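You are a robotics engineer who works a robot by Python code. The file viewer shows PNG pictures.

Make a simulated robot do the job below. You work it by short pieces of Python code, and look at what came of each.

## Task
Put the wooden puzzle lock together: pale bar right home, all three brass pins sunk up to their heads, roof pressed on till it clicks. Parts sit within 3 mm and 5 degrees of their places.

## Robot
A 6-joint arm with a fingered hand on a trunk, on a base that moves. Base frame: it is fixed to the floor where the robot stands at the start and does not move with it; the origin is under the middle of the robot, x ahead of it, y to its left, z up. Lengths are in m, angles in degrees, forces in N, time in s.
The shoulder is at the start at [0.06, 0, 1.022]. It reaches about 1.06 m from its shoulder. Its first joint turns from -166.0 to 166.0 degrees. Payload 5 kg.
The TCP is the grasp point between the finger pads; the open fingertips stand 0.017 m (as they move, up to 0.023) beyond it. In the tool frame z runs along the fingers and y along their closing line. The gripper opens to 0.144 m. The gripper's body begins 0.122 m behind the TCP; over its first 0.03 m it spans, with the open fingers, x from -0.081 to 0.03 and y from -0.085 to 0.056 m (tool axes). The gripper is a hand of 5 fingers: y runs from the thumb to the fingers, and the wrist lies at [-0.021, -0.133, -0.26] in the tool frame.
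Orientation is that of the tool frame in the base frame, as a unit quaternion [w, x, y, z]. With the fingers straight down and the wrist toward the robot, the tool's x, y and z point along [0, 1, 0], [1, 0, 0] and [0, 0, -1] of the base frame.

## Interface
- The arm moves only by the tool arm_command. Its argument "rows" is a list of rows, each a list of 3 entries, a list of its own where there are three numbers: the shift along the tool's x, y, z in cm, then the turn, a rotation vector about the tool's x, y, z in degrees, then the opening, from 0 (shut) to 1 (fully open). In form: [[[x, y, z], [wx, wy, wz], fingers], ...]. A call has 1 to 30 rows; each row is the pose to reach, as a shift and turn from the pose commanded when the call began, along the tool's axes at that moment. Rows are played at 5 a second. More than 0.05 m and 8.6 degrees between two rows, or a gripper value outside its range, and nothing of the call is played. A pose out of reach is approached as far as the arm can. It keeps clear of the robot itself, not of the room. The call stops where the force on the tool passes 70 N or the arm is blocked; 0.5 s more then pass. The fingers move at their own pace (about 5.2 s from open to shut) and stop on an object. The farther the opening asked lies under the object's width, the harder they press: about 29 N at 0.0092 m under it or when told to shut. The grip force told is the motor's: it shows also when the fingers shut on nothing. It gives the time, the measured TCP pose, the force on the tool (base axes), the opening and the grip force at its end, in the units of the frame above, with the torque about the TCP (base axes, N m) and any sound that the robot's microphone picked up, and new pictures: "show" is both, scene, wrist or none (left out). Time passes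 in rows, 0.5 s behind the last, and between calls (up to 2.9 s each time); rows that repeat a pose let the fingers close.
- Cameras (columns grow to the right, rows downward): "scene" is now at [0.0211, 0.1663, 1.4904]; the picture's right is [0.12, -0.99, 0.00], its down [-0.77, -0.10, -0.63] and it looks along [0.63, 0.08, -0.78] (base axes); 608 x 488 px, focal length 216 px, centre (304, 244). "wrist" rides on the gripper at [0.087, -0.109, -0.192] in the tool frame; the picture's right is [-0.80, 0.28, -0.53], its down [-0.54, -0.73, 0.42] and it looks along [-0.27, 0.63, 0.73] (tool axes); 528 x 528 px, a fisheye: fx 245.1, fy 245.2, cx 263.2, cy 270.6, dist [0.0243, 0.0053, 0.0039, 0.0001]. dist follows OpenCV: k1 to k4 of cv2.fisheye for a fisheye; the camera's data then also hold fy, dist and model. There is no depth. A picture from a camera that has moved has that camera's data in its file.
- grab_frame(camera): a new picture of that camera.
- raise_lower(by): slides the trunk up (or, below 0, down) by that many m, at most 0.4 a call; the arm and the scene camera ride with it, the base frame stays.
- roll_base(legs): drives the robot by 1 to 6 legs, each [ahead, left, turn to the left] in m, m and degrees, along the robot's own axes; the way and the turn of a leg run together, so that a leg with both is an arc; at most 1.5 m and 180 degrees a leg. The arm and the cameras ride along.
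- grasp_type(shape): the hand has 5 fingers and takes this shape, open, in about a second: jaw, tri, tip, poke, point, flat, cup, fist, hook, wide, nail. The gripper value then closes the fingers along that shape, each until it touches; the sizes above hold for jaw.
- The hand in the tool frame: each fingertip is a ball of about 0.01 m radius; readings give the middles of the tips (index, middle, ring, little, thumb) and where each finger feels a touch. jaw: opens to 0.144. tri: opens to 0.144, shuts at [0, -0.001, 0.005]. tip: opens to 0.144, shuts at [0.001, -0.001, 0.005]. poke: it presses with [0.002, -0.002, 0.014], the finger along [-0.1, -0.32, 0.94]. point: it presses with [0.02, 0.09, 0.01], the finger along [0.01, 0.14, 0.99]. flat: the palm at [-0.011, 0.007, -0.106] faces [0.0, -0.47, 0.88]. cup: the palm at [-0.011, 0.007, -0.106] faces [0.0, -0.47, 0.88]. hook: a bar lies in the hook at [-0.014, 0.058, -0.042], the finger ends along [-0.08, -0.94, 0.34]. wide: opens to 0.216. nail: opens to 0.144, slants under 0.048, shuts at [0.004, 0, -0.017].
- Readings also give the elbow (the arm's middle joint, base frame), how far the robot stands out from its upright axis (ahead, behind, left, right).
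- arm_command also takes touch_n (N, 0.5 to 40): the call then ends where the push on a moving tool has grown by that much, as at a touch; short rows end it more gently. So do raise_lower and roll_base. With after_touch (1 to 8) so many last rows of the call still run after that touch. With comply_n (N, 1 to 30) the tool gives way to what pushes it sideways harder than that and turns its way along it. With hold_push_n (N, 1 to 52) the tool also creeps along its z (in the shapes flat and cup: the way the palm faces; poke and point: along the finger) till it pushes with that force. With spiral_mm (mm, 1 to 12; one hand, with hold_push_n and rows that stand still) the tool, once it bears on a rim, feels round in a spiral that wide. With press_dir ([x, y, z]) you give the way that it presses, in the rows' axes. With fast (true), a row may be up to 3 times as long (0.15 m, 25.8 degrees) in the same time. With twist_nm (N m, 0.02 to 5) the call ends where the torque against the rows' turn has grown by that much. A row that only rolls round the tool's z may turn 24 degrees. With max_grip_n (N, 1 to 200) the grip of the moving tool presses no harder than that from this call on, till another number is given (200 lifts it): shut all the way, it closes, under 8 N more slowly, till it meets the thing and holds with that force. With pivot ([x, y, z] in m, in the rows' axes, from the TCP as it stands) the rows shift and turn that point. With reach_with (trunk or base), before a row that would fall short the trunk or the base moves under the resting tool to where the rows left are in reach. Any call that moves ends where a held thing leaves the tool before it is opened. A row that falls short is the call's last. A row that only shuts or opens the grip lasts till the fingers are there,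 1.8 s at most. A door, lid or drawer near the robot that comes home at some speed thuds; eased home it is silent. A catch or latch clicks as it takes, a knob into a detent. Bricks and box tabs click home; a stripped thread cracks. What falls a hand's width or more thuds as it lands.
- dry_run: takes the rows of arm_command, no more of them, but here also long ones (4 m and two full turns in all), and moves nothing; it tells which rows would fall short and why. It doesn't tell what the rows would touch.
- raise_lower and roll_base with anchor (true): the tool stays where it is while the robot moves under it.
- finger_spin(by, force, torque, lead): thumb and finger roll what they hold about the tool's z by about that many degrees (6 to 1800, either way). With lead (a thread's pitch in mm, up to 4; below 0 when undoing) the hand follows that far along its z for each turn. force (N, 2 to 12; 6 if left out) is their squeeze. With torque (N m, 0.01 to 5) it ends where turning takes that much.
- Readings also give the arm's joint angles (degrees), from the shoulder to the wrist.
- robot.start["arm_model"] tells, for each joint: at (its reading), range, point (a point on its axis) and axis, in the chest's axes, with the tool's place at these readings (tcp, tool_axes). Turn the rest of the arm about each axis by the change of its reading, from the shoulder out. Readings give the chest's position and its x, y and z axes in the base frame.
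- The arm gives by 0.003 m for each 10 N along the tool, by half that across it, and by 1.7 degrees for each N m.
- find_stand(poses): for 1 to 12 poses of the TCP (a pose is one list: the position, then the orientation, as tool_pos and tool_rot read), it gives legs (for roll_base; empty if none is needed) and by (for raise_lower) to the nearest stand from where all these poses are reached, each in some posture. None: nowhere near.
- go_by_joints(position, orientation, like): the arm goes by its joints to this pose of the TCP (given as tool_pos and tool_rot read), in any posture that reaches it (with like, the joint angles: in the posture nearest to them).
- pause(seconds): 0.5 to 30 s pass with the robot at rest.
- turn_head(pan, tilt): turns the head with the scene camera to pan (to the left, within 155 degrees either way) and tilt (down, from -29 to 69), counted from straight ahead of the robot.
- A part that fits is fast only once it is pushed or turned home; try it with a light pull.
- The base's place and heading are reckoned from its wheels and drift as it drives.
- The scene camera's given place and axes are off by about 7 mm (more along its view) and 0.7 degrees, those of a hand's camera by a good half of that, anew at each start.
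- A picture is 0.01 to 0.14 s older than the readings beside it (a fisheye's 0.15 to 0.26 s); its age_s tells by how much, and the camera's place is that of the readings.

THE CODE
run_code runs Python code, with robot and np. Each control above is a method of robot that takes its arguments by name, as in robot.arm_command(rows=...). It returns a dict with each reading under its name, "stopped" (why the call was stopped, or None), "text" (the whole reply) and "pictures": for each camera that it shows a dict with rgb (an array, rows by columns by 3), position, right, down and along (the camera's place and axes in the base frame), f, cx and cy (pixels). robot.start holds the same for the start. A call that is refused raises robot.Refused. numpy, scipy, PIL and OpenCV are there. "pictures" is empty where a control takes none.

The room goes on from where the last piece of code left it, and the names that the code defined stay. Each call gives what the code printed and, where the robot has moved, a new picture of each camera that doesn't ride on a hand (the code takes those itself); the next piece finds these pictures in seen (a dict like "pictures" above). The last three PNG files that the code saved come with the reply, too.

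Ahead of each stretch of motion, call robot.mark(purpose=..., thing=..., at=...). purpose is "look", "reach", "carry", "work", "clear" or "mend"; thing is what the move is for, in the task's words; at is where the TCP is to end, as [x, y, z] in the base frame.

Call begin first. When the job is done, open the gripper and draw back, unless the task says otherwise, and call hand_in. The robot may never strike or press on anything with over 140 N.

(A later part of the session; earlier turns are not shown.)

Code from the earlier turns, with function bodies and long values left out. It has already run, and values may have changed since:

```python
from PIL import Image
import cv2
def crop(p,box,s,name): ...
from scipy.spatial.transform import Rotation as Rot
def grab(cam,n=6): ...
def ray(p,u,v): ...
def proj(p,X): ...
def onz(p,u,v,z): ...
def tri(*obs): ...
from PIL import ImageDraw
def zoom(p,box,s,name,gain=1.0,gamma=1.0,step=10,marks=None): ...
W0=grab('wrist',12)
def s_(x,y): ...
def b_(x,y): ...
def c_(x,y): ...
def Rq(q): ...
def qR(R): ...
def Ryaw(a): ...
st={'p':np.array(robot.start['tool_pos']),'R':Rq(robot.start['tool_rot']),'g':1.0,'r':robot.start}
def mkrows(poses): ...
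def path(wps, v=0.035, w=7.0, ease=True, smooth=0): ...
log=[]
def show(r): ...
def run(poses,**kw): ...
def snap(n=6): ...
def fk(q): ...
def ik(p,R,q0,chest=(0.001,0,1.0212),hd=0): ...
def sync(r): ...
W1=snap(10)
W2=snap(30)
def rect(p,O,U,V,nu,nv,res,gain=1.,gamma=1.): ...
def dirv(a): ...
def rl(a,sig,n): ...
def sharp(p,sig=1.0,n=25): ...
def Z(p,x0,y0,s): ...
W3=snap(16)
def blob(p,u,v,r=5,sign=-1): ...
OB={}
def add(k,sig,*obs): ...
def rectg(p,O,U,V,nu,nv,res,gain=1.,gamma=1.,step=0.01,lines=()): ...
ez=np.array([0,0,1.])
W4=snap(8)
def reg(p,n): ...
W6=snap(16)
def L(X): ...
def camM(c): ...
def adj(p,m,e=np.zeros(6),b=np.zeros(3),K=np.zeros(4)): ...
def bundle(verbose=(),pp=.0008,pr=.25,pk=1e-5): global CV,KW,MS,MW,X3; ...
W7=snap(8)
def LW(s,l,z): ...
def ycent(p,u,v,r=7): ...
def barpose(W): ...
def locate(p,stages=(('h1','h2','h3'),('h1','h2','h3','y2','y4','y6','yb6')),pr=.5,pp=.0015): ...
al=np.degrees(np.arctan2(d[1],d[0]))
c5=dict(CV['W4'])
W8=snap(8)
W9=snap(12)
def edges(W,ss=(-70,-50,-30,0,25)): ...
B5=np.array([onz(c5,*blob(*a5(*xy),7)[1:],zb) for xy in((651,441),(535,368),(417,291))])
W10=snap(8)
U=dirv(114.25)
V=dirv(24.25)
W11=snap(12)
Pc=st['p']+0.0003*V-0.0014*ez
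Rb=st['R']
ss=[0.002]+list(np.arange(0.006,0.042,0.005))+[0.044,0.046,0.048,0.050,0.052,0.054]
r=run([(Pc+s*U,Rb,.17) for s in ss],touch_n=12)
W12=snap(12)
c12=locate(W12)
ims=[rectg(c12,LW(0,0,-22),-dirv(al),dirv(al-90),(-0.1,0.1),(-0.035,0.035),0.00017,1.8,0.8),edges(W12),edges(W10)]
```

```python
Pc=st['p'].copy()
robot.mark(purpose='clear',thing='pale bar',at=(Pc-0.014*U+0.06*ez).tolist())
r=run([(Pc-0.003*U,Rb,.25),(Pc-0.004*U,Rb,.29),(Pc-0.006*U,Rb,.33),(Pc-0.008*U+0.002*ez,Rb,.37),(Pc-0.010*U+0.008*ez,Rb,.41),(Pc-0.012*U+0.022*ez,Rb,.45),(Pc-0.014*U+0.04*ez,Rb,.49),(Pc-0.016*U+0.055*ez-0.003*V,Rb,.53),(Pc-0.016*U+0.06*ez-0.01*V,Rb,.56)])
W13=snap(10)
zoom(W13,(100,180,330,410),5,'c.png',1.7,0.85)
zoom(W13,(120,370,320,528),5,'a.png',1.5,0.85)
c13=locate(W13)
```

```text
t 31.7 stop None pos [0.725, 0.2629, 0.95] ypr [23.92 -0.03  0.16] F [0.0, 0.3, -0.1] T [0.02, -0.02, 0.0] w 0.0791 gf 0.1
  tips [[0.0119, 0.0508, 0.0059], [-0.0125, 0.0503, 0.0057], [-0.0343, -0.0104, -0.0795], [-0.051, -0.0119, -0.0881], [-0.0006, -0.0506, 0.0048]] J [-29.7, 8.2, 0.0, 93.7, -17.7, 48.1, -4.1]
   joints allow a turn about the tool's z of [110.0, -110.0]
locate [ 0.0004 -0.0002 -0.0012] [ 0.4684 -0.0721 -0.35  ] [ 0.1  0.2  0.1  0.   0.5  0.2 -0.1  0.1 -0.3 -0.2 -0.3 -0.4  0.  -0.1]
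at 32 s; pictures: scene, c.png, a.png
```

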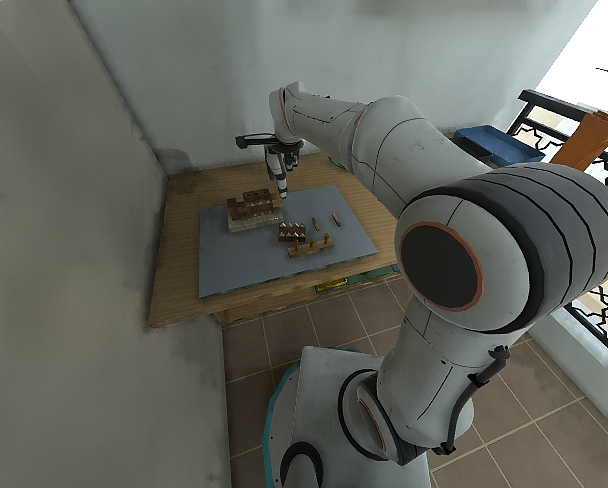

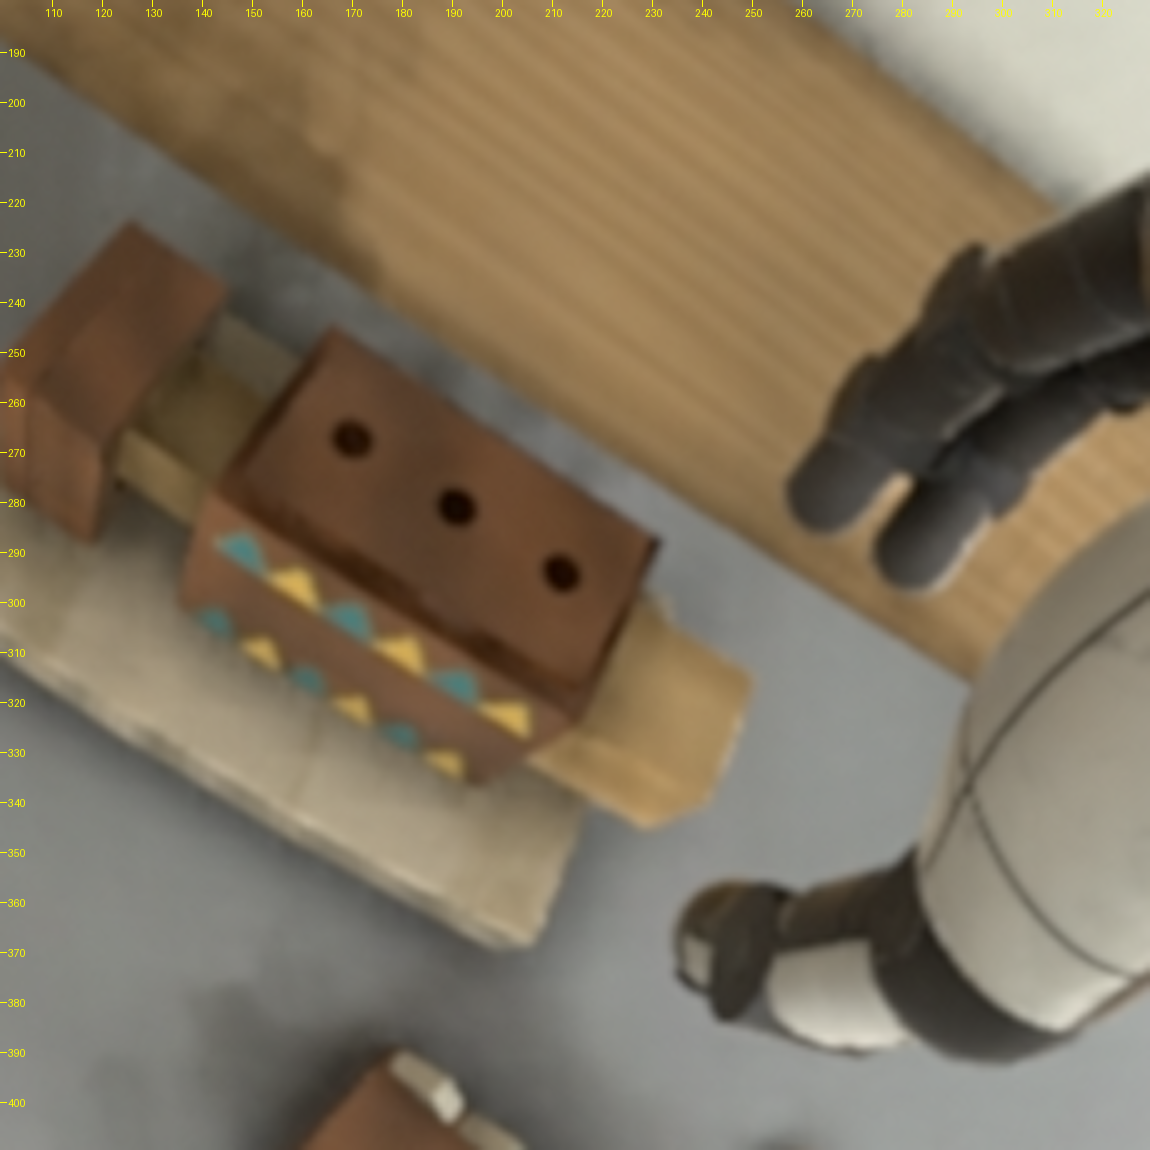

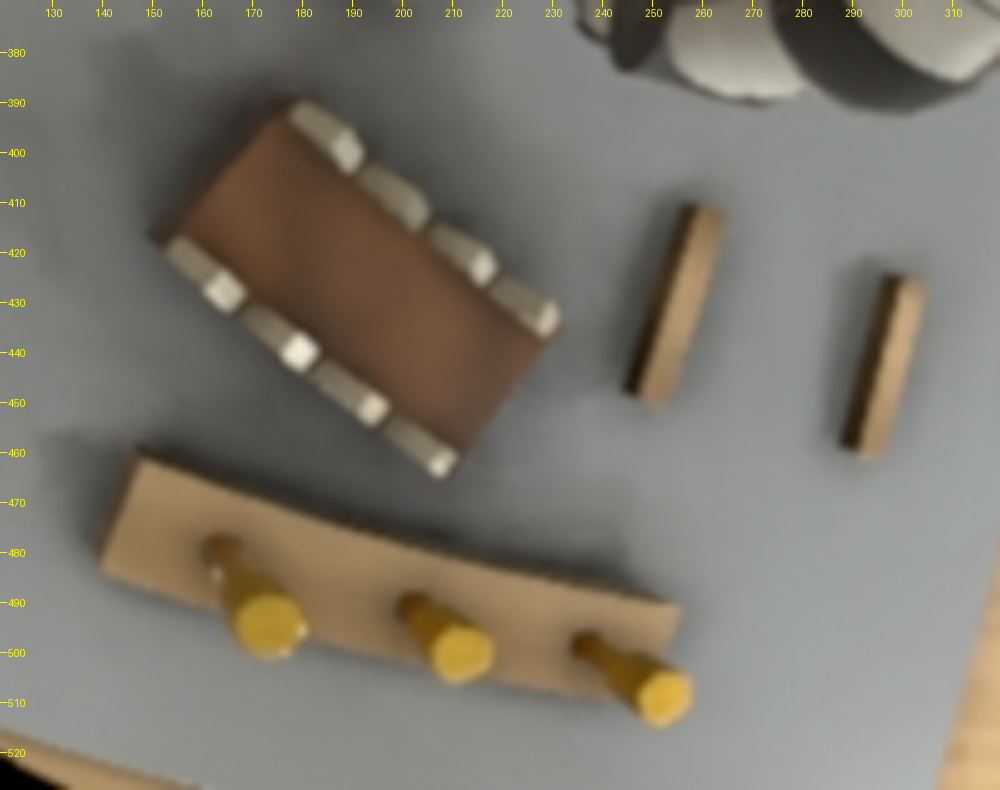

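```python
reg(W13,'W13');k13=Z(W13,120,370,5)
for k,(u,v) in c13['ob'].items(): add(k,.35,(W13,u,v))
add('pinL',.5,k13(271,626));add('pinM',.5,k13(462,653));add('pinR',.5,k13(665,698));add('rackBL',.8,k13(142,455));add('rackFL',.8,k13(101,571));add('rackBR',.8,k13(683,606))
k6=Z(W6,15,310,5)
OB['pinM']=[o for o in OB['pinM'] if o[0] is not W6];OB['pinR']=[o for o in OB['pinR'] if o[0] is not W6]
add('pinM',.5,k6(330,866));add('pinR',.5,k6(629,1013));add('rackBL',.8,k6(19,510));add('rackFR',.8,k6(704,1028))
bundle(['h1','h2','h3','pinL','pinM','pinR','rackBL','rackBR','rackFL','rackFR'])
d=X3['h1']-X3['h3'];al=np.degrees(np.arctan2(d[1],d[0]));HC=(X3['h1']+X3['h2']+X3['h3'])/3
ims=[rectg(CV['W13'],LW(0,0,-22),-dirv(al),dirv(al-90),(-0.1,0.1),(-0.035,0.035),0.00017,1.8,0.8)]
Image.fromarray(np.vstack(ims)).save('b.png')
PP=X3['pinL']+[0,0,0.028]
robot.mark(purpose='reach',thing='brass pin',at=PP.tolist())
r=robot.grasp_type(shape='tip');show(r);st['g']=1.0;st['r']=r
Rp=Ryaw(24.2)
ps=path([(PP+[0.02,0.009,0.025],Rp,.2),(PP,Rp,.2)],v=0.013,smooth=2)
ps=[(p,R,.2) for p,R,g in ps];print(len(ps))
r=run(ps)
W14=snap(12)
c=adj(W14,MW)
zoom(W14,(180,260,330,400),7,'c.png',1.6,0.85,marks=np.vstack([proj(c,W14['tp']+W14['tR'].apply(W14['tips'][[0,4]])),proj(c,X3['pinL'])]))
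```

```text
MW [-0.0005 -0.001  -0.0092] [-0.011   0.0329 -0.1298] sd [0.001  0.001  0.0017] MS [ 0.0038  0.0023 -0.0018] [-0.0114 -0.1469 -0.3085] base [-0.0021 -0.0006 -0.0004] K [-0.  0. -0.  0.] [0. 0. 0. 0.] cost 32.4 229
W0 [-0.0001 -0.      0.0006] [ 0.0182 -0.0419 -0.0229]
W1 [ 0.0002  0.0004 -0.0002] [ 0.0007  0.0883 -0.1409]
W2 [-0.0002 -0.0001 -0.0003] [-0.0991  0.065   0.045 ]
W3 [ 0.0001  0.0003 -0.0001] [ 0.0683 -0.1672 -0.1534]
S0 [ 0.  0. -0.] [ 0.0013 -0.0328  0.0495]
S1 [-0.0001 -0.0001  0.    ] [-0.0109  0.0331 -0.0081]
W4 [ 0.0001 -0.0001  0.0003] [ 0.0231 -0.03    0.0156]
W6 [-0.0002 -0.001  -0.0001] [-0.2956  0.0376  0.9025]
W7 [ 0.      0.0003 -0.0001] [ 0.1139 -0.0363  0.0129]
W13 [ 0.0001  0.0002 -0.0001] [ 0.2625 -0.0345 -0.2157]
h1 [0.6949 0.3636 0.9205] [0.0013 0.0013 0.0019] [('W0', 0.1), ('W2', 0.3), ('S0', 0.2), ('S1', 0.1), ('W6', 0.3), ('W7', 0.0), ('W13', 0.1)]
h2 [0.7054 0.3402 0.9203] [0.0013 0.0012 0.0018] [('W0', 0.1), ('W2', 0.1), ('W3', 0.1), ('S0', 0.1), ('S1', 0.1), ('W6', 0.1), ('W7', 0.1), ('W13', 0.0)]
h3 [0.7164 0.316  0.9206] [0.0012 0.0011 0.0018] [('W0', 0.2), ('W2', 0.0), ('W1', 0.2), ('S0', 0.1), ('S1', 0.1), ('W3', 0.0), ('W6', 0.2), ('W7', 0.0), ('W13', 0.2)]
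pinR [0.5924 0.0909 0.8758] [0.001  0.001  0.0017] [('W0', 0.6), ('W2', 0.7), ('W1', 0.4), ('W3', 0.6), ('S1', 0.4), ('W13', 0.1), ('W6', 0.2)]
pinM [0.5721 0.1367 0.8678] [0.0011 0.001  0.0018] [('W0', 0.3), ('W2', 0.2), ('W1', 0.1), ('W3', 0.4), ('S1', 0.2), ('W13', 0.3), ('W6', 0.1)]
pinL [0.5514 0.182  0.8845] [0.0011 0.0011 0.0018] [('W0', 0.4), ('W2', 0.3), ('W3', 0.3), ('S1', 0.4), ('W13', 0.1)]
rackFR [0.5893 0.0618 0.8363] [0.0011 0.0011 0.002 ] [('W2', 0.1), ('W1', 1.1), ('W3', 1.0), ('W6', 0.1)]
rackBR [0.6164 0.0741 0.8358] [0.0011 0.001  0.0019] [('W2', 0.9), ('W1', 0.8), ('W3', 0.8), ('W0', 0.2), ('W6', 0.5), ('W13', 0.7)]
rackBL [0.5543 0.212  0.8359] [0.0013 0.0012 0.002 ] [('W2', 0.3), ('W3', 0.3), ('W0', 0.3), ('W13', 0.6), ('W6', 0.2)]
rackFL [0.5278 0.1985 0.8363] [0.0014 0.0014 0.0021] [('W2', 0.3), ('W3', 0.3), ('W13', 0.1)]
t 32.6 stop None pos [0.725, 0.263, 0.9496] ypr [23.92  0.06  0.1 ] F [-0.3, 0.3, 0.3] T [0.01, 0.0, -0.05] w 0.1418 gf 0.0
  tips [[0.0031, 0.0809, 0.0041], [-0.0132, -0.0051, -0.0629], [-0.0343, -0.0104, -0.0795], [-0.051, -0.0119, -0.0881], [0.0005, -0.0836, 0.002]] J [-29.7, 8.3, 0.0, 93.6, -17.7, 48.2, -4.2]
18
t 37.4 stop None pos [0.5527, 0.1815, 0.9128] ypr [23.92 -0.1   0.06] F [0.3, -0.8, 0.1] T [0.03, 0.01, -0.01] w 0.0322 gf 0.2
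  tips [[0.0051, 0.0236, 0.0059], [-0.0136, -0.0055, -0.0674], [-0.0354, -0.0093, -0.0785], [-0.0519, -0.0117, -0.0873], [0.0002, -0.0257, 0.004]] J [-32.5, -21.8, 0.0, 128.7, -19.5, 42.4, 2.7]
   joints allow a turn about the tool's z of [220.0, 0.0]
at 37 s; pictures: scene, b.png, c.png
```

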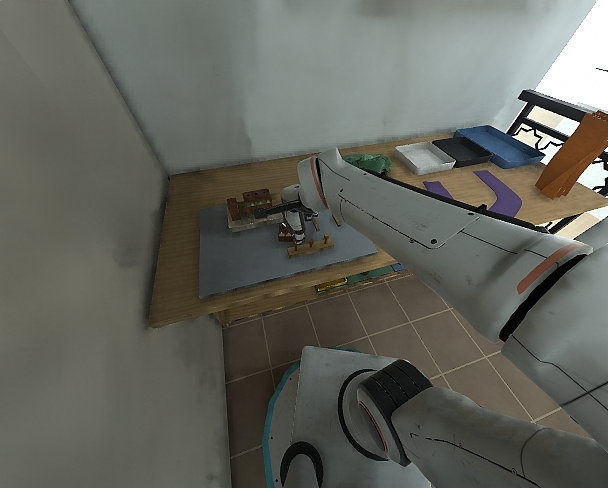

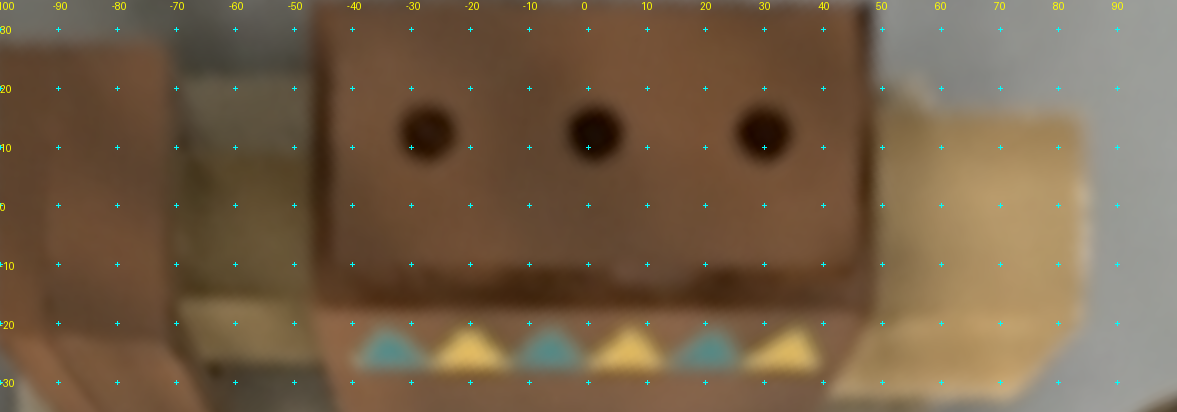

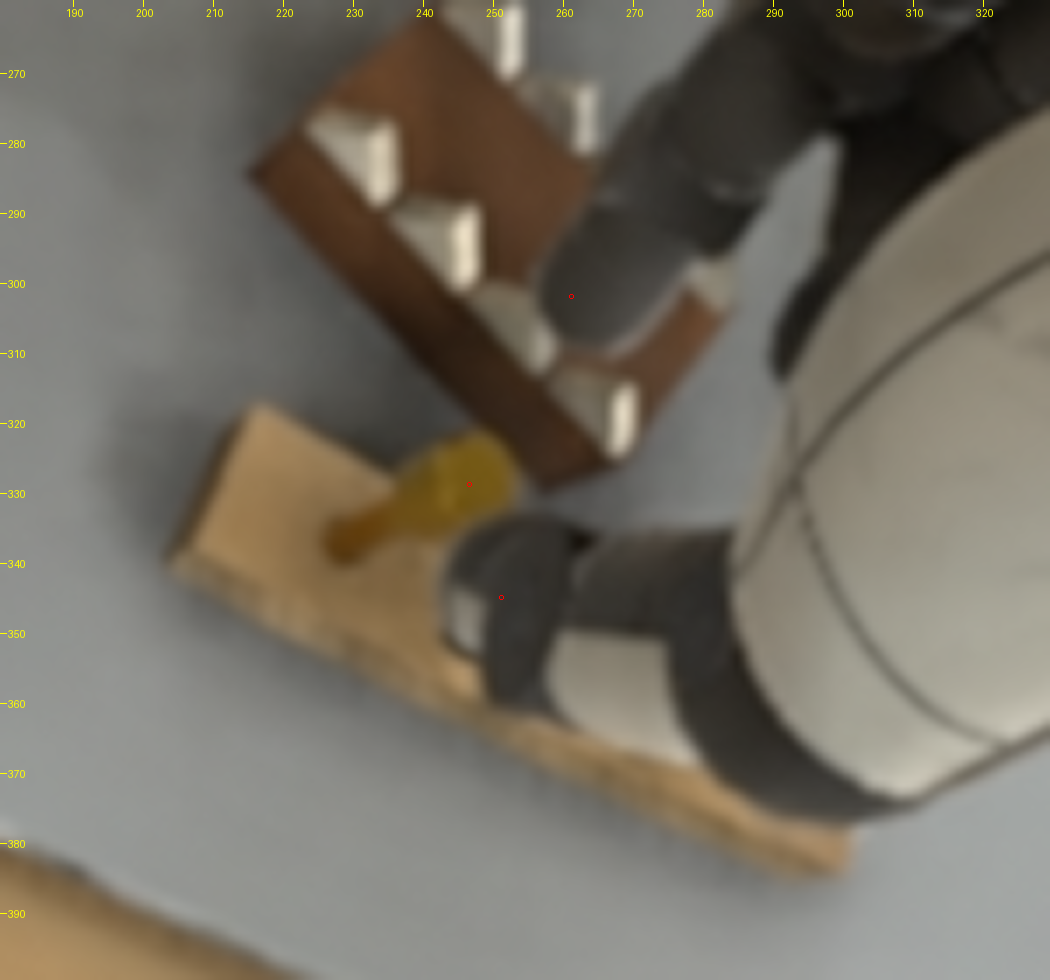

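```python
def circ(C,ax,r,n=40):
    ax=np.array(ax,float);ax/=np.linalg.norm(ax);a=np.cross(ax,[1,0,0.1]);a/=np.linalg.norm(a);b=np.cross(ax,a);t=np.linspace(0,2*np.pi,n)[:,None]
    return np.array(C)+r*(np.cos(t)*a+np.sin(t)*b)
def over(p,box,s,curves,gain=1.7,gamma=.8,sh=True):
    a=(rl(p['f32'],.9,12) if sh else p['f32'])[box[1]:box[3],box[0]:box[2]].astype(np.float32)
    a=cv2.resize(a,None,fx=s,fy=s,interpolation=cv2.INTER_CUBIC)
    im=Image.fromarray((np.clip(a*gain/255,0,1)**gamma*255).astype(np.uint8));d=ImageDraw.Draw(im)
    for u in range((box[0]//5+1)*5,box[2],5):
        x=(u-box[0]+.5)*s; d.line([x,0,x,6],fill='yellow'); d.text((x-8,7),str(u),fill='yellow')
    for v in range((box[1]//5+1)*5,box[3],5):
        y=(v-box[1]+.5)*s; d.line([0,y,6,y],fill='yellow'); d.text((8,y-5),str(v),fill='yellow')
    for cv_,col in curves:
        for u,v in np.atleast_2d(proj(p,cv_)):
            x=(u-box[0]+.5)*s;y=(v-box[1]+.5)*s;d.rectangle([x-.6,y-.6,x+.6,y+.6],fill=col)
    return np.array(im)
def totool(W,X): return W['tR'].inv().apply(np.array(X)-W['tp'])
# mean camera pose in the tool frame
Ws=[W0,W1,W2,W3,W4,W6,W7,W8,W9,W10,W11,W12,W13,W14]
cp=np.array([totool(W,W['position']) for W in Ws]);print(cp.mean(0),cp.std(0))
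cM=Rot.concatenate([W['tR'].inv()*Rot.from_matrix(camM(W)) for W in Ws]).mean().as_matrix()
def tcam(W):
    q=dict(W);q.update(position=cp.mean(0),right=cM[:,0],down=cM[:,1],along=cM[:,2]);return adj(q,MW)
c=adj(W14,MW);T=onz(c,247.4,327.9,X3['pinL'][2]);print(T)
cs=[(circ(T,ez,.007),'red'),(circ(T-.014*ez,ez,.007),'red'),(circ([T[0],T[1],.836],ez,.004),'cyan')]
Image.fromarray(np.vstack([over(c,(215,312,275,347),18,[]),over(c,(215,312,275,347),18,cs)])).save('a.png')
t=tcam(W14);Tt=t['position']+camM(t)@camM(c).T@(T-c['position']);print(Tt)
ims=[]
for n in('W2','W3','W13'):
    c=CV[n];u,v=proj(c,X3['pinL']-.02*ez).astype(int);T=X3['pinL']
    ims.append(over(c,(u-16,v-22,u+16,v+22),13,[(circ(T,ez,.007),'red'),(circ(T-.014*ez,ez,.007),'red'),(circ([T[0],T[1],.836],ez,.004),'cyan')]))
Image.fromarray(np.hstack(ims)).save('b.png')
```

```text
[ 0.0871 -0.1083 -0.1902] [0.0009 0.001  0.0008]
[0.5529 0.1819 0.8845]
[ 0.0008 -0.0003  0.0283]
at 37 s; pictures: a.png, b.png
```

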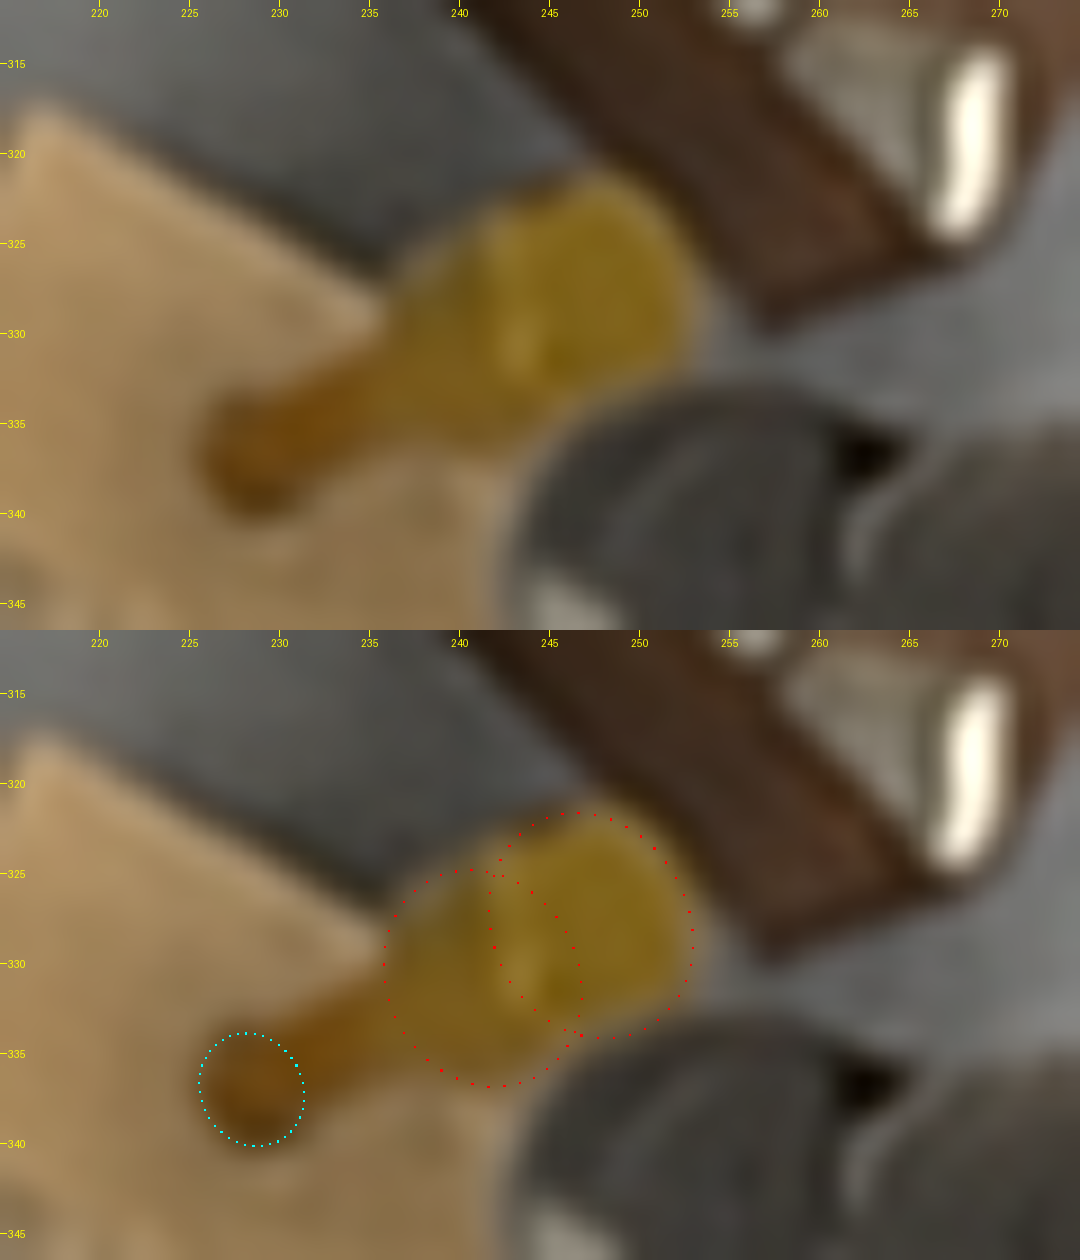

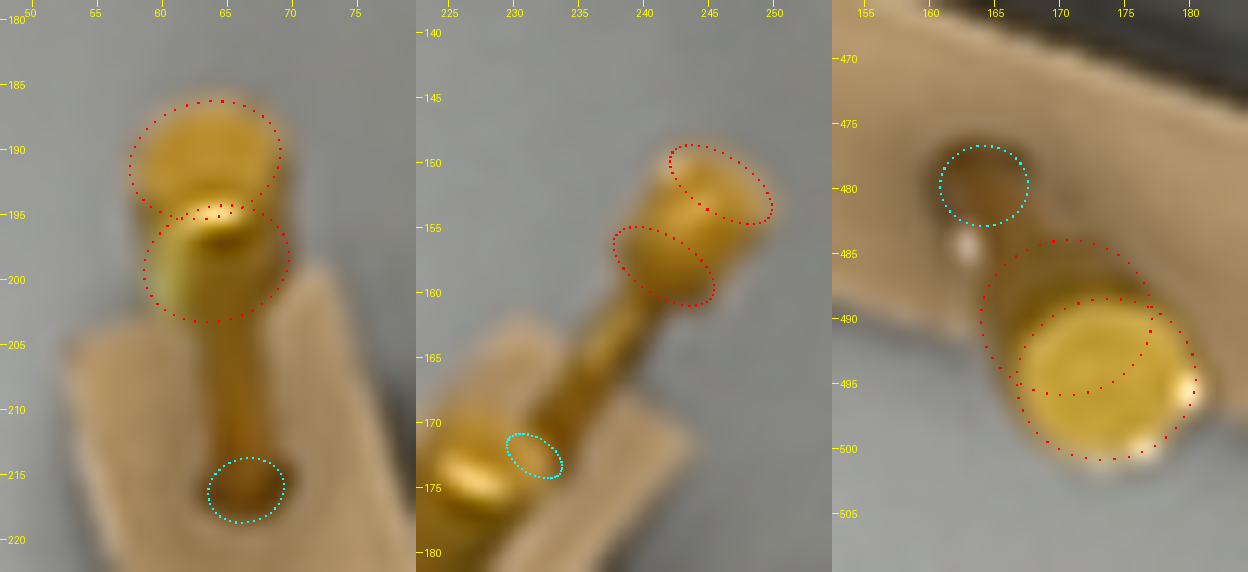

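```python
G=st['p']-0.0293*ez
robot.mark(purpose='reach',thing='brass pin',at=G.tolist())
r=run([(G+h*ez,Rp,.16) for h in (.025,.017,.009,.003,0)]+[(G,Rp,0),(G,Rp,0)],max_grip_n=12)
W15=snap(12)
t=tcam(W15);Tt0=np.array([.0008,-.0003,-.001])
def pinc(T,ax,Ls): ax=np.array(ax,float)/np.linalg.norm(ax);return [(circ(T,ax,.0075),'red'),(circ(T+.014*ax,ax,.0075),'red'),(circ(T+Ls*ax,ax,.0035),'cyan')]
Image.fromarray(np.vstack([over(t,(225,305,285,340),18,[]),over(t,(225,305,285,340),18,pinc(Tt0,ez,.0485))])).save('a.png')
```

```text
t 41.8 stop None pos [0.5506, 0.18, 0.8827] ypr [24.08  0.06  0.1 ] F [-8.3, -3.0, 1.9] T [0.0, 0.05, 0.05] w 0.0224 gf 12.5
  tips [[0.0015, 0.0254, 0.0041], [-0.0139, -0.0027, -0.0822], [-0.0362, -0.0054, -0.0931], [-0.0526, -0.0061, -0.1006], [0.0001, -0.0076, 0.0035]] J [-32.6, -20.9, 0.0, 132.2, -19.0, 37.5, 5.2]
   mean force [-8.18, -3.21, 2.23]
   touch [[0.0021, 0.0163, 0.003], None, None, None, [0.0021, 0.0011, 0.0042]]
   joints allow a turn about the tool's z of [210.0, 0.0]
at 42 s; pictures: scene, a.png
```

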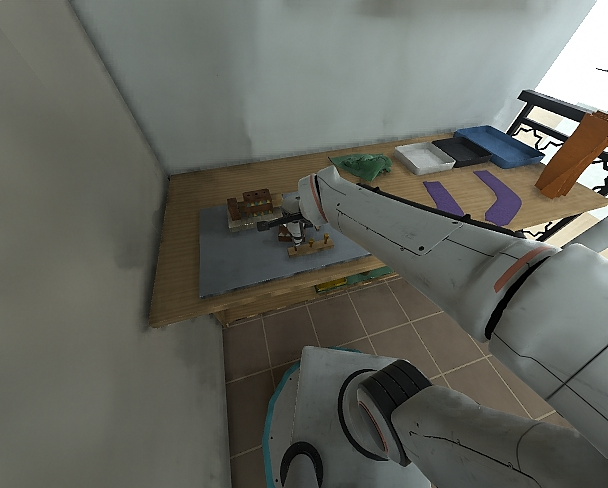

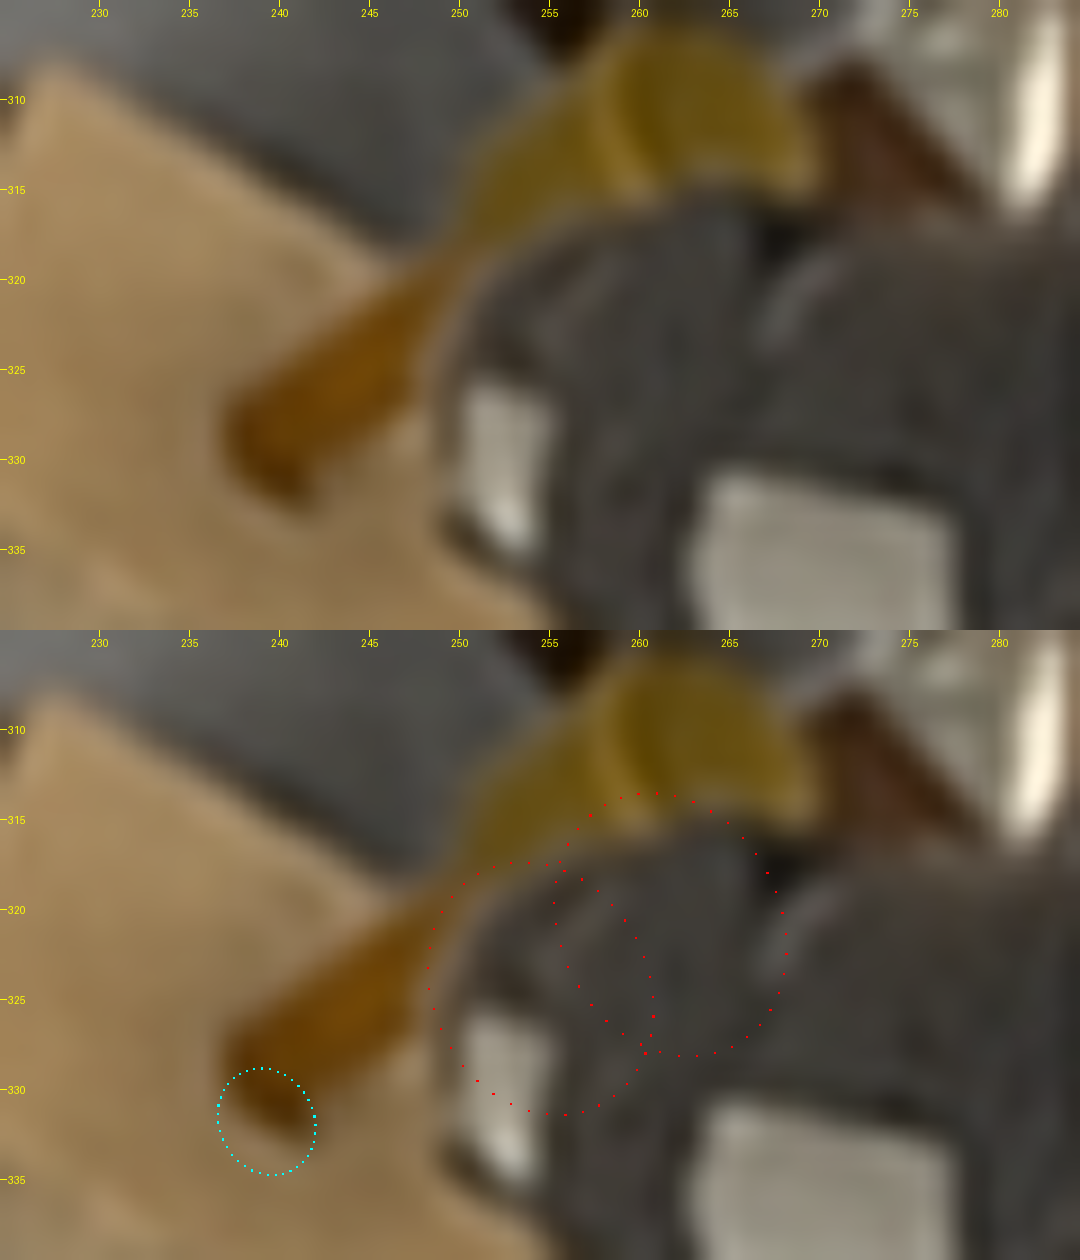

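```python
robot.mark(purpose='mend',thing='brass pin',at=G.tolist())
r=run([(G,Rp,.06)]*3)
W16=snap(12);t=tcam(W16)
Image.fromarray(np.vstack([over(t,(225,295,285,340),14,[]),over(t,(225,295,285,340),14,pinc(Tt0,ez,.0485))])).save('a.png')
```

```text
t 43.0 stop None pos [0.5483, 0.1793, 0.8831] ypr [24.08  0.06  0.1 ] F [-5.2, -2.1, 2.6] T [-0.03, 0.03, 0.04] w 0.0214 gf 12.0
  tips [[0.0007, 0.0254, 0.0029], [-0.0119, -0.003, -0.0823], [-0.0362, -0.0054, -0.0931], [-0.0526, -0.0061, -0.1006], [-0.0025, -0.0063, 0.0035]] J [-32.7, -21.1, 0.0, 132.3, -19.1, 37.7, 5.2]
   mean force [-5.22, -2.23, 1.57]
   touch [[0.001, 0.0178, 0.003], None, None, None, [-0.0001, 0.0022, 0.0038]]
   joints allow a turn about the tool's z of [210.0, 0.0]
at 43 s; pictures: scene, a.png
```

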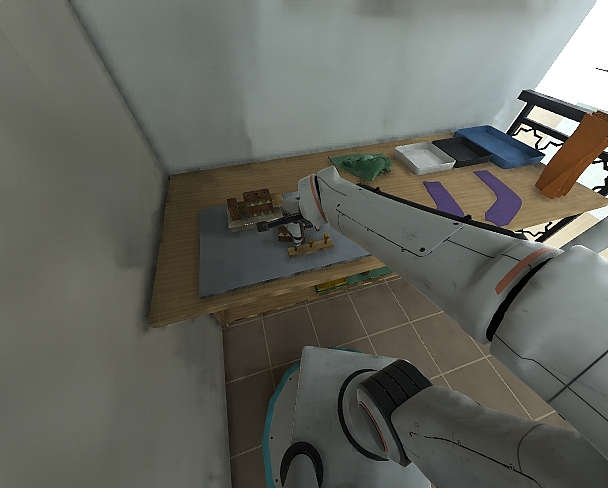

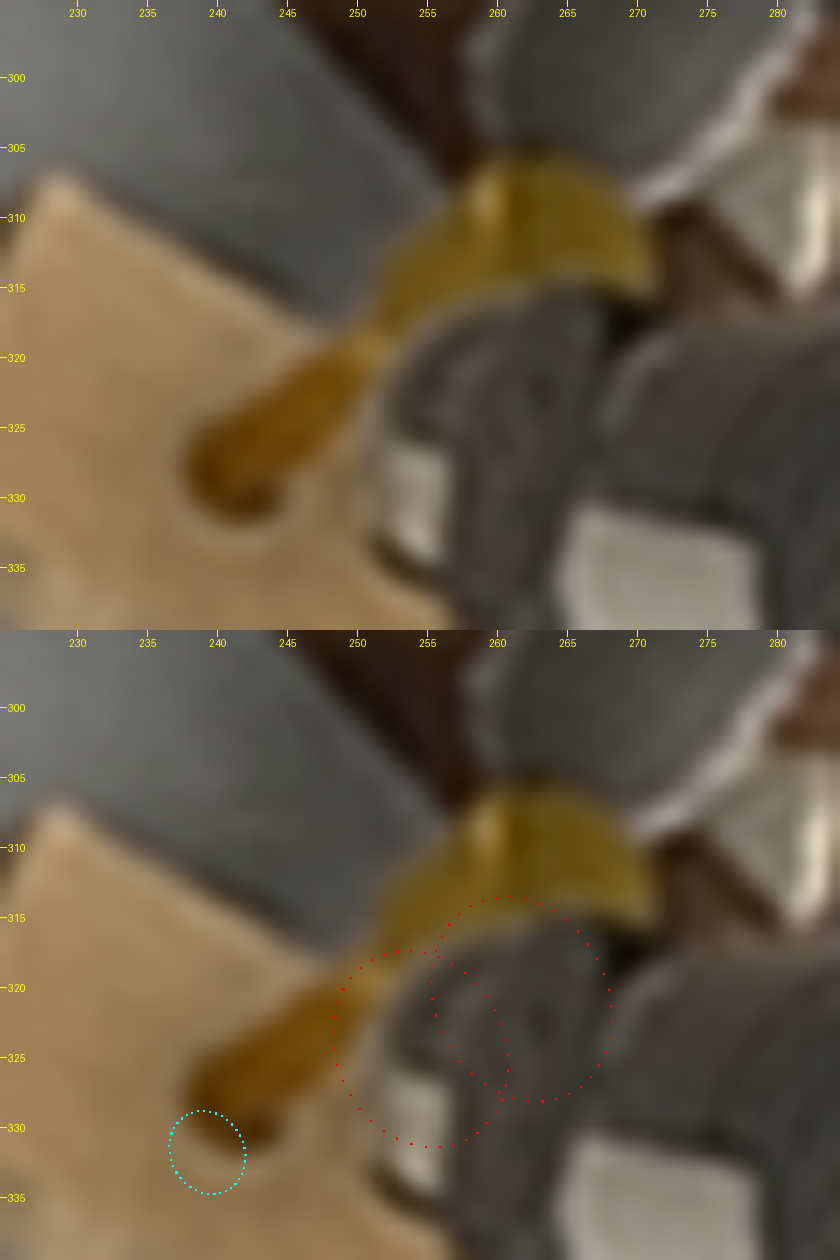

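```python
print(log[-1]['text'])
r=run([(G,Rp,.135)]*2)
W17=snap(12);t=tcam(W17)
Image.fromarray(np.vstack([over(t,(225,285,285,350),10,[]),over(t,(225,285,285,350),10,pinc(Tt0,ez,.0485))])).save('a.png')
```

```text
t: 43.0
tool_pos: [0.5483, 0.1793, 0.8831]
tool_rot: [-0.001, 0.544, 0.839, 0.0]
contact_force: [-5.2, -2.1, 2.6]
mean force: [-5.22, -2.23, 1.57]
torque: [-0.03, 0.03, 0.04]
grip_width: 0.0214
grasp_force: 12.0
shape: tip
fingertips: [[0.0007, 0.0254, 0.0029], [-0.0119, -0.003, -0.0823], [-0.0362, -0.0054, -0.0931], [-0.0526, -0.0061, -0.1006], [-0.0025, -0.0063, 0.0035]]
touch: [[0.001, 0.0178, 0.003], -, -, -, [-0.0001, 0.0022, 0.0038]]
joint angles: [-32.7, -21.1, 0.0, 132.3, -19.1, 37.7, 5.2]
elbow: [0.1011, -0.1103, 1.2548]
joints allow a turn about the tool's z of: [210.0, 0.0]
trunk travel left (down, up): [-0.321, 0.269]
robot x, y, heading: [0.1208, -0.0614, 0.1]
stands out: [0.501, 0.319, 0.319, 0.319]
chest position: [0.1179, -0.0597, 0.9122]
chest axes: [[1.0, 0.0002, 0.0002], [-0.0002, 1.0, -0.0006], [-0.0002, 0.0006, 1.0]]
head pan, tilt: [7.1, 50.8]
t 44.4 stop None pos [0.5466, 0.1806, 0.8818] ypr [24.08  0.    0.  ] F [-1.1, 0.5, 1.7] T [0.02, 0.02, 0.0] w 0.0186 gf 0.1
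  tips [[0.0008, 0.0257, 0.0037], [-0.0119, -0.003, -0.0823], [-0.0348, -0.0055, -0.0937], [-0.0535, -0.0069, -0.0992], [-0.0029, -0.0068, 0.0039]] J [-32.8, -21.4, 0.0, 132.5, -19.4, 37.7, 5.5]
   mean force [-2.41, -0.93, 2.33]
   touch [[0.0014, 0.0175, 0.0033], None, None, None, [-0.0006, 0.0032, 0.0051]]
   joints allow a turn about the tool's z of [210.0, 0.0]
at 44 s; pictures: scene, a.png
```

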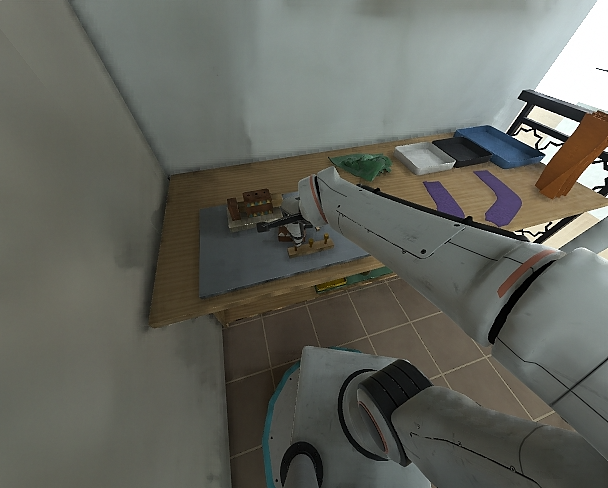

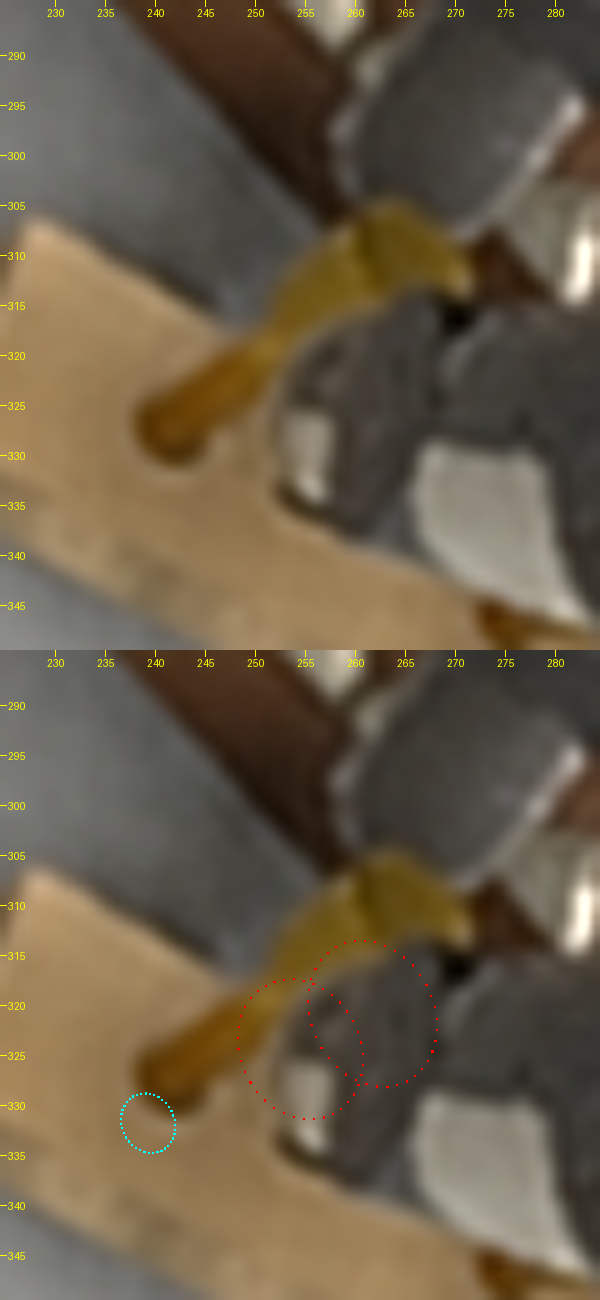

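```python
r=run([(G,Rp,.2)]*2)
W18=snap(12);t=tcam(W18)
Image.fromarray(np.vstack([over(t,(225,285,285,350),10,[]),over(t,(225,285,285,350),10,pinc(Tt0,ez,.0485))])).save('a.png')
zoom(W18,(0,0,528,528),2,'b.png',1.3,0.9,step=50)
```

```text
t 45.7 stop None pos [0.547, 0.1804, 0.8817] ypr [24.08  0.06  0.1 ] F [0.3, 0.5, 0.7] T [0.01, 0.04, 0.01] w 0.0347 gf 0.2
  tips [[0.0011, 0.0281, 0.0059], [-0.011, -0.0052, -0.0673], [-0.0353, -0.0102, -0.0819], [-0.0519, -0.0105, -0.0916], [-0.0001, -0.0251, 0.0038]] J [-32.7, -21.3, 0.0, 132.5, -19.2, 37.7, 5.4]
   mean force [-0.03, -0.31, 0.3]
   joints allow a turn about the tool's z of [210.0, 0.0]
at 46 s; pictures: scene, a.png, b.png
```

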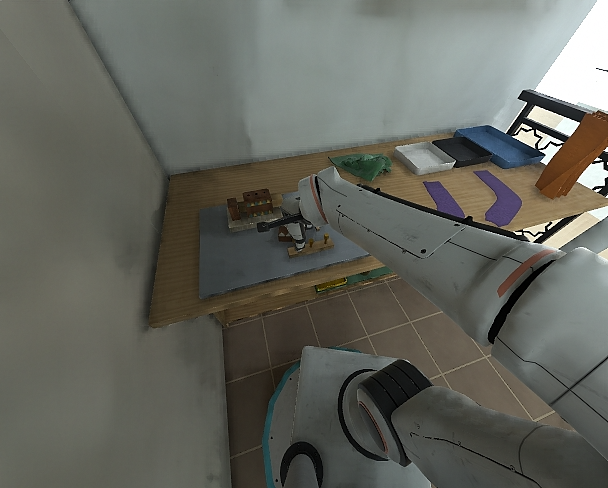

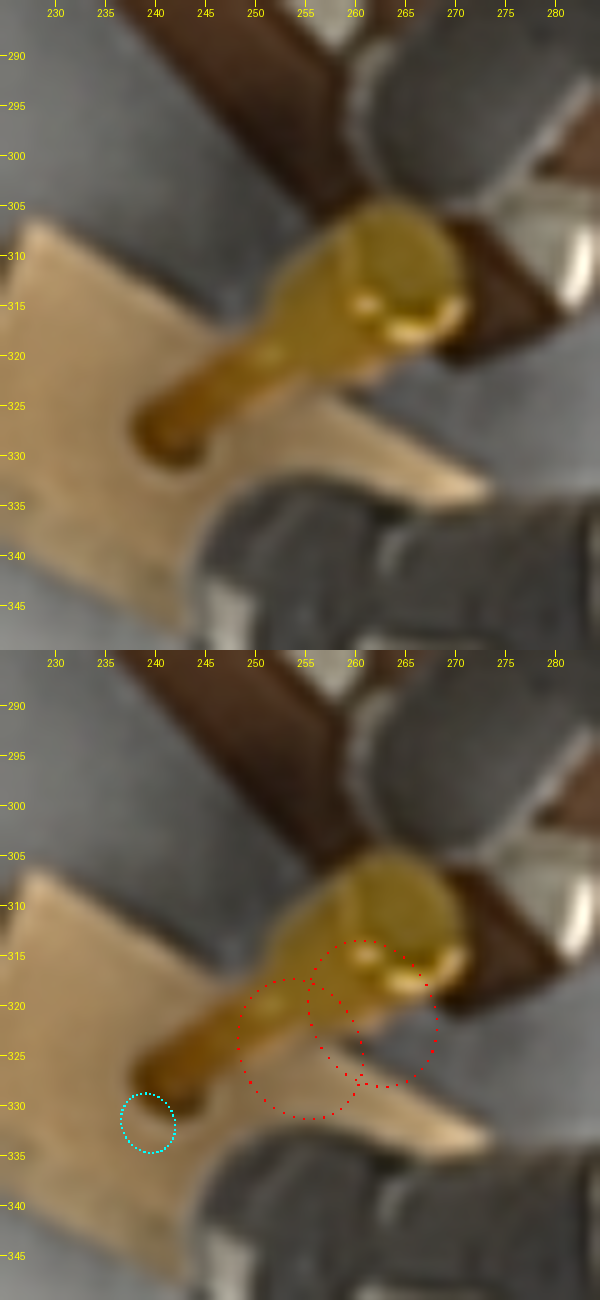

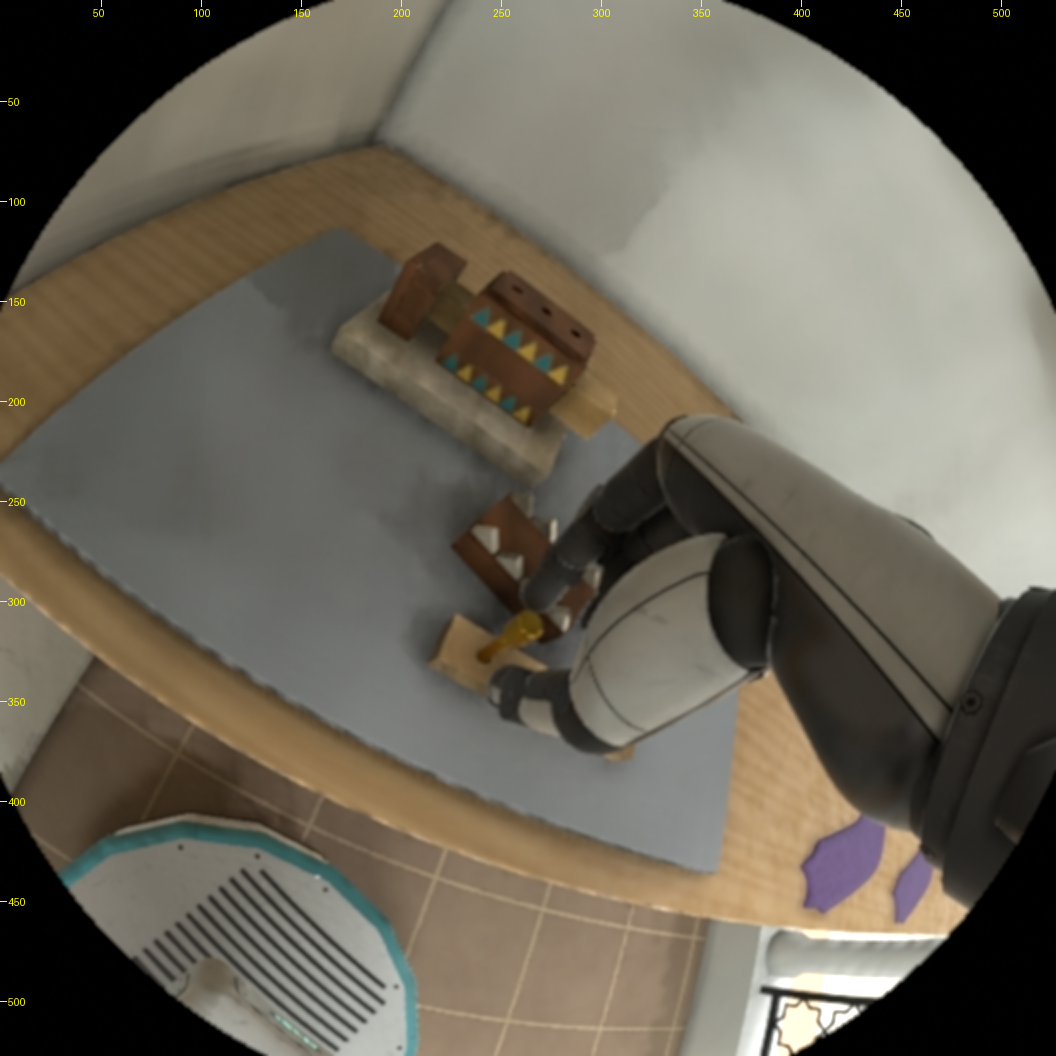

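```python
t=tcam(W18);Bh=onz(t,241.6,327.7,0.8817-0.836);print('rack hole in tool',Bh,'head',onz(t,264.6,311,0.8817-0.8845))
G=st['p']+Rp.apply([Bh[0]-0.001,Bh[1]-0.0005,-0.001])
r=run([(G,Rp,.16),(G,Rp,.125),(G,Rp,.125)])
W19=snap(12);t=tcam(W19)
Image.fromarray(np.vstack([over(t,(225,285,285,350),10,[]),over(t,(225,285,285,350),10,pinc(Tt0,ez,.0485))])).save('a.png')
zoom(W19,(220,190,380,380),6,'b.png',2.5,0.7)
```

```text
rack hole in tool [0.0007 0.0048 0.0457] head [ 0.0023  0.01   -0.0028]
t 47.1 stop None pos [0.5574, 0.1817, 0.8854] ypr [24.08  0.06  0.1 ] F [0.4, 0.4, 0.1] T [-0.01, -0.03, -0.02] w 0.0202 gf 0.1
  tips [[0.001, 0.0182, 0.0048], [-0.0115, -0.005, -0.0669], [-0.0349, -0.01, -0.0789], [-0.0511, -0.0113, -0.0879], [-0.0007, -0.0202, 0.0038]] J [-32.2, -19.8, 0.0, 131.1, -18.7, 37.4, 4.7]
   mean force [0.1, -0.35, -0.29]
   joints allow a turn about the tool's z of [220.0, 0.0]
at 47 s; pictures: scene, a.png, b.png
```

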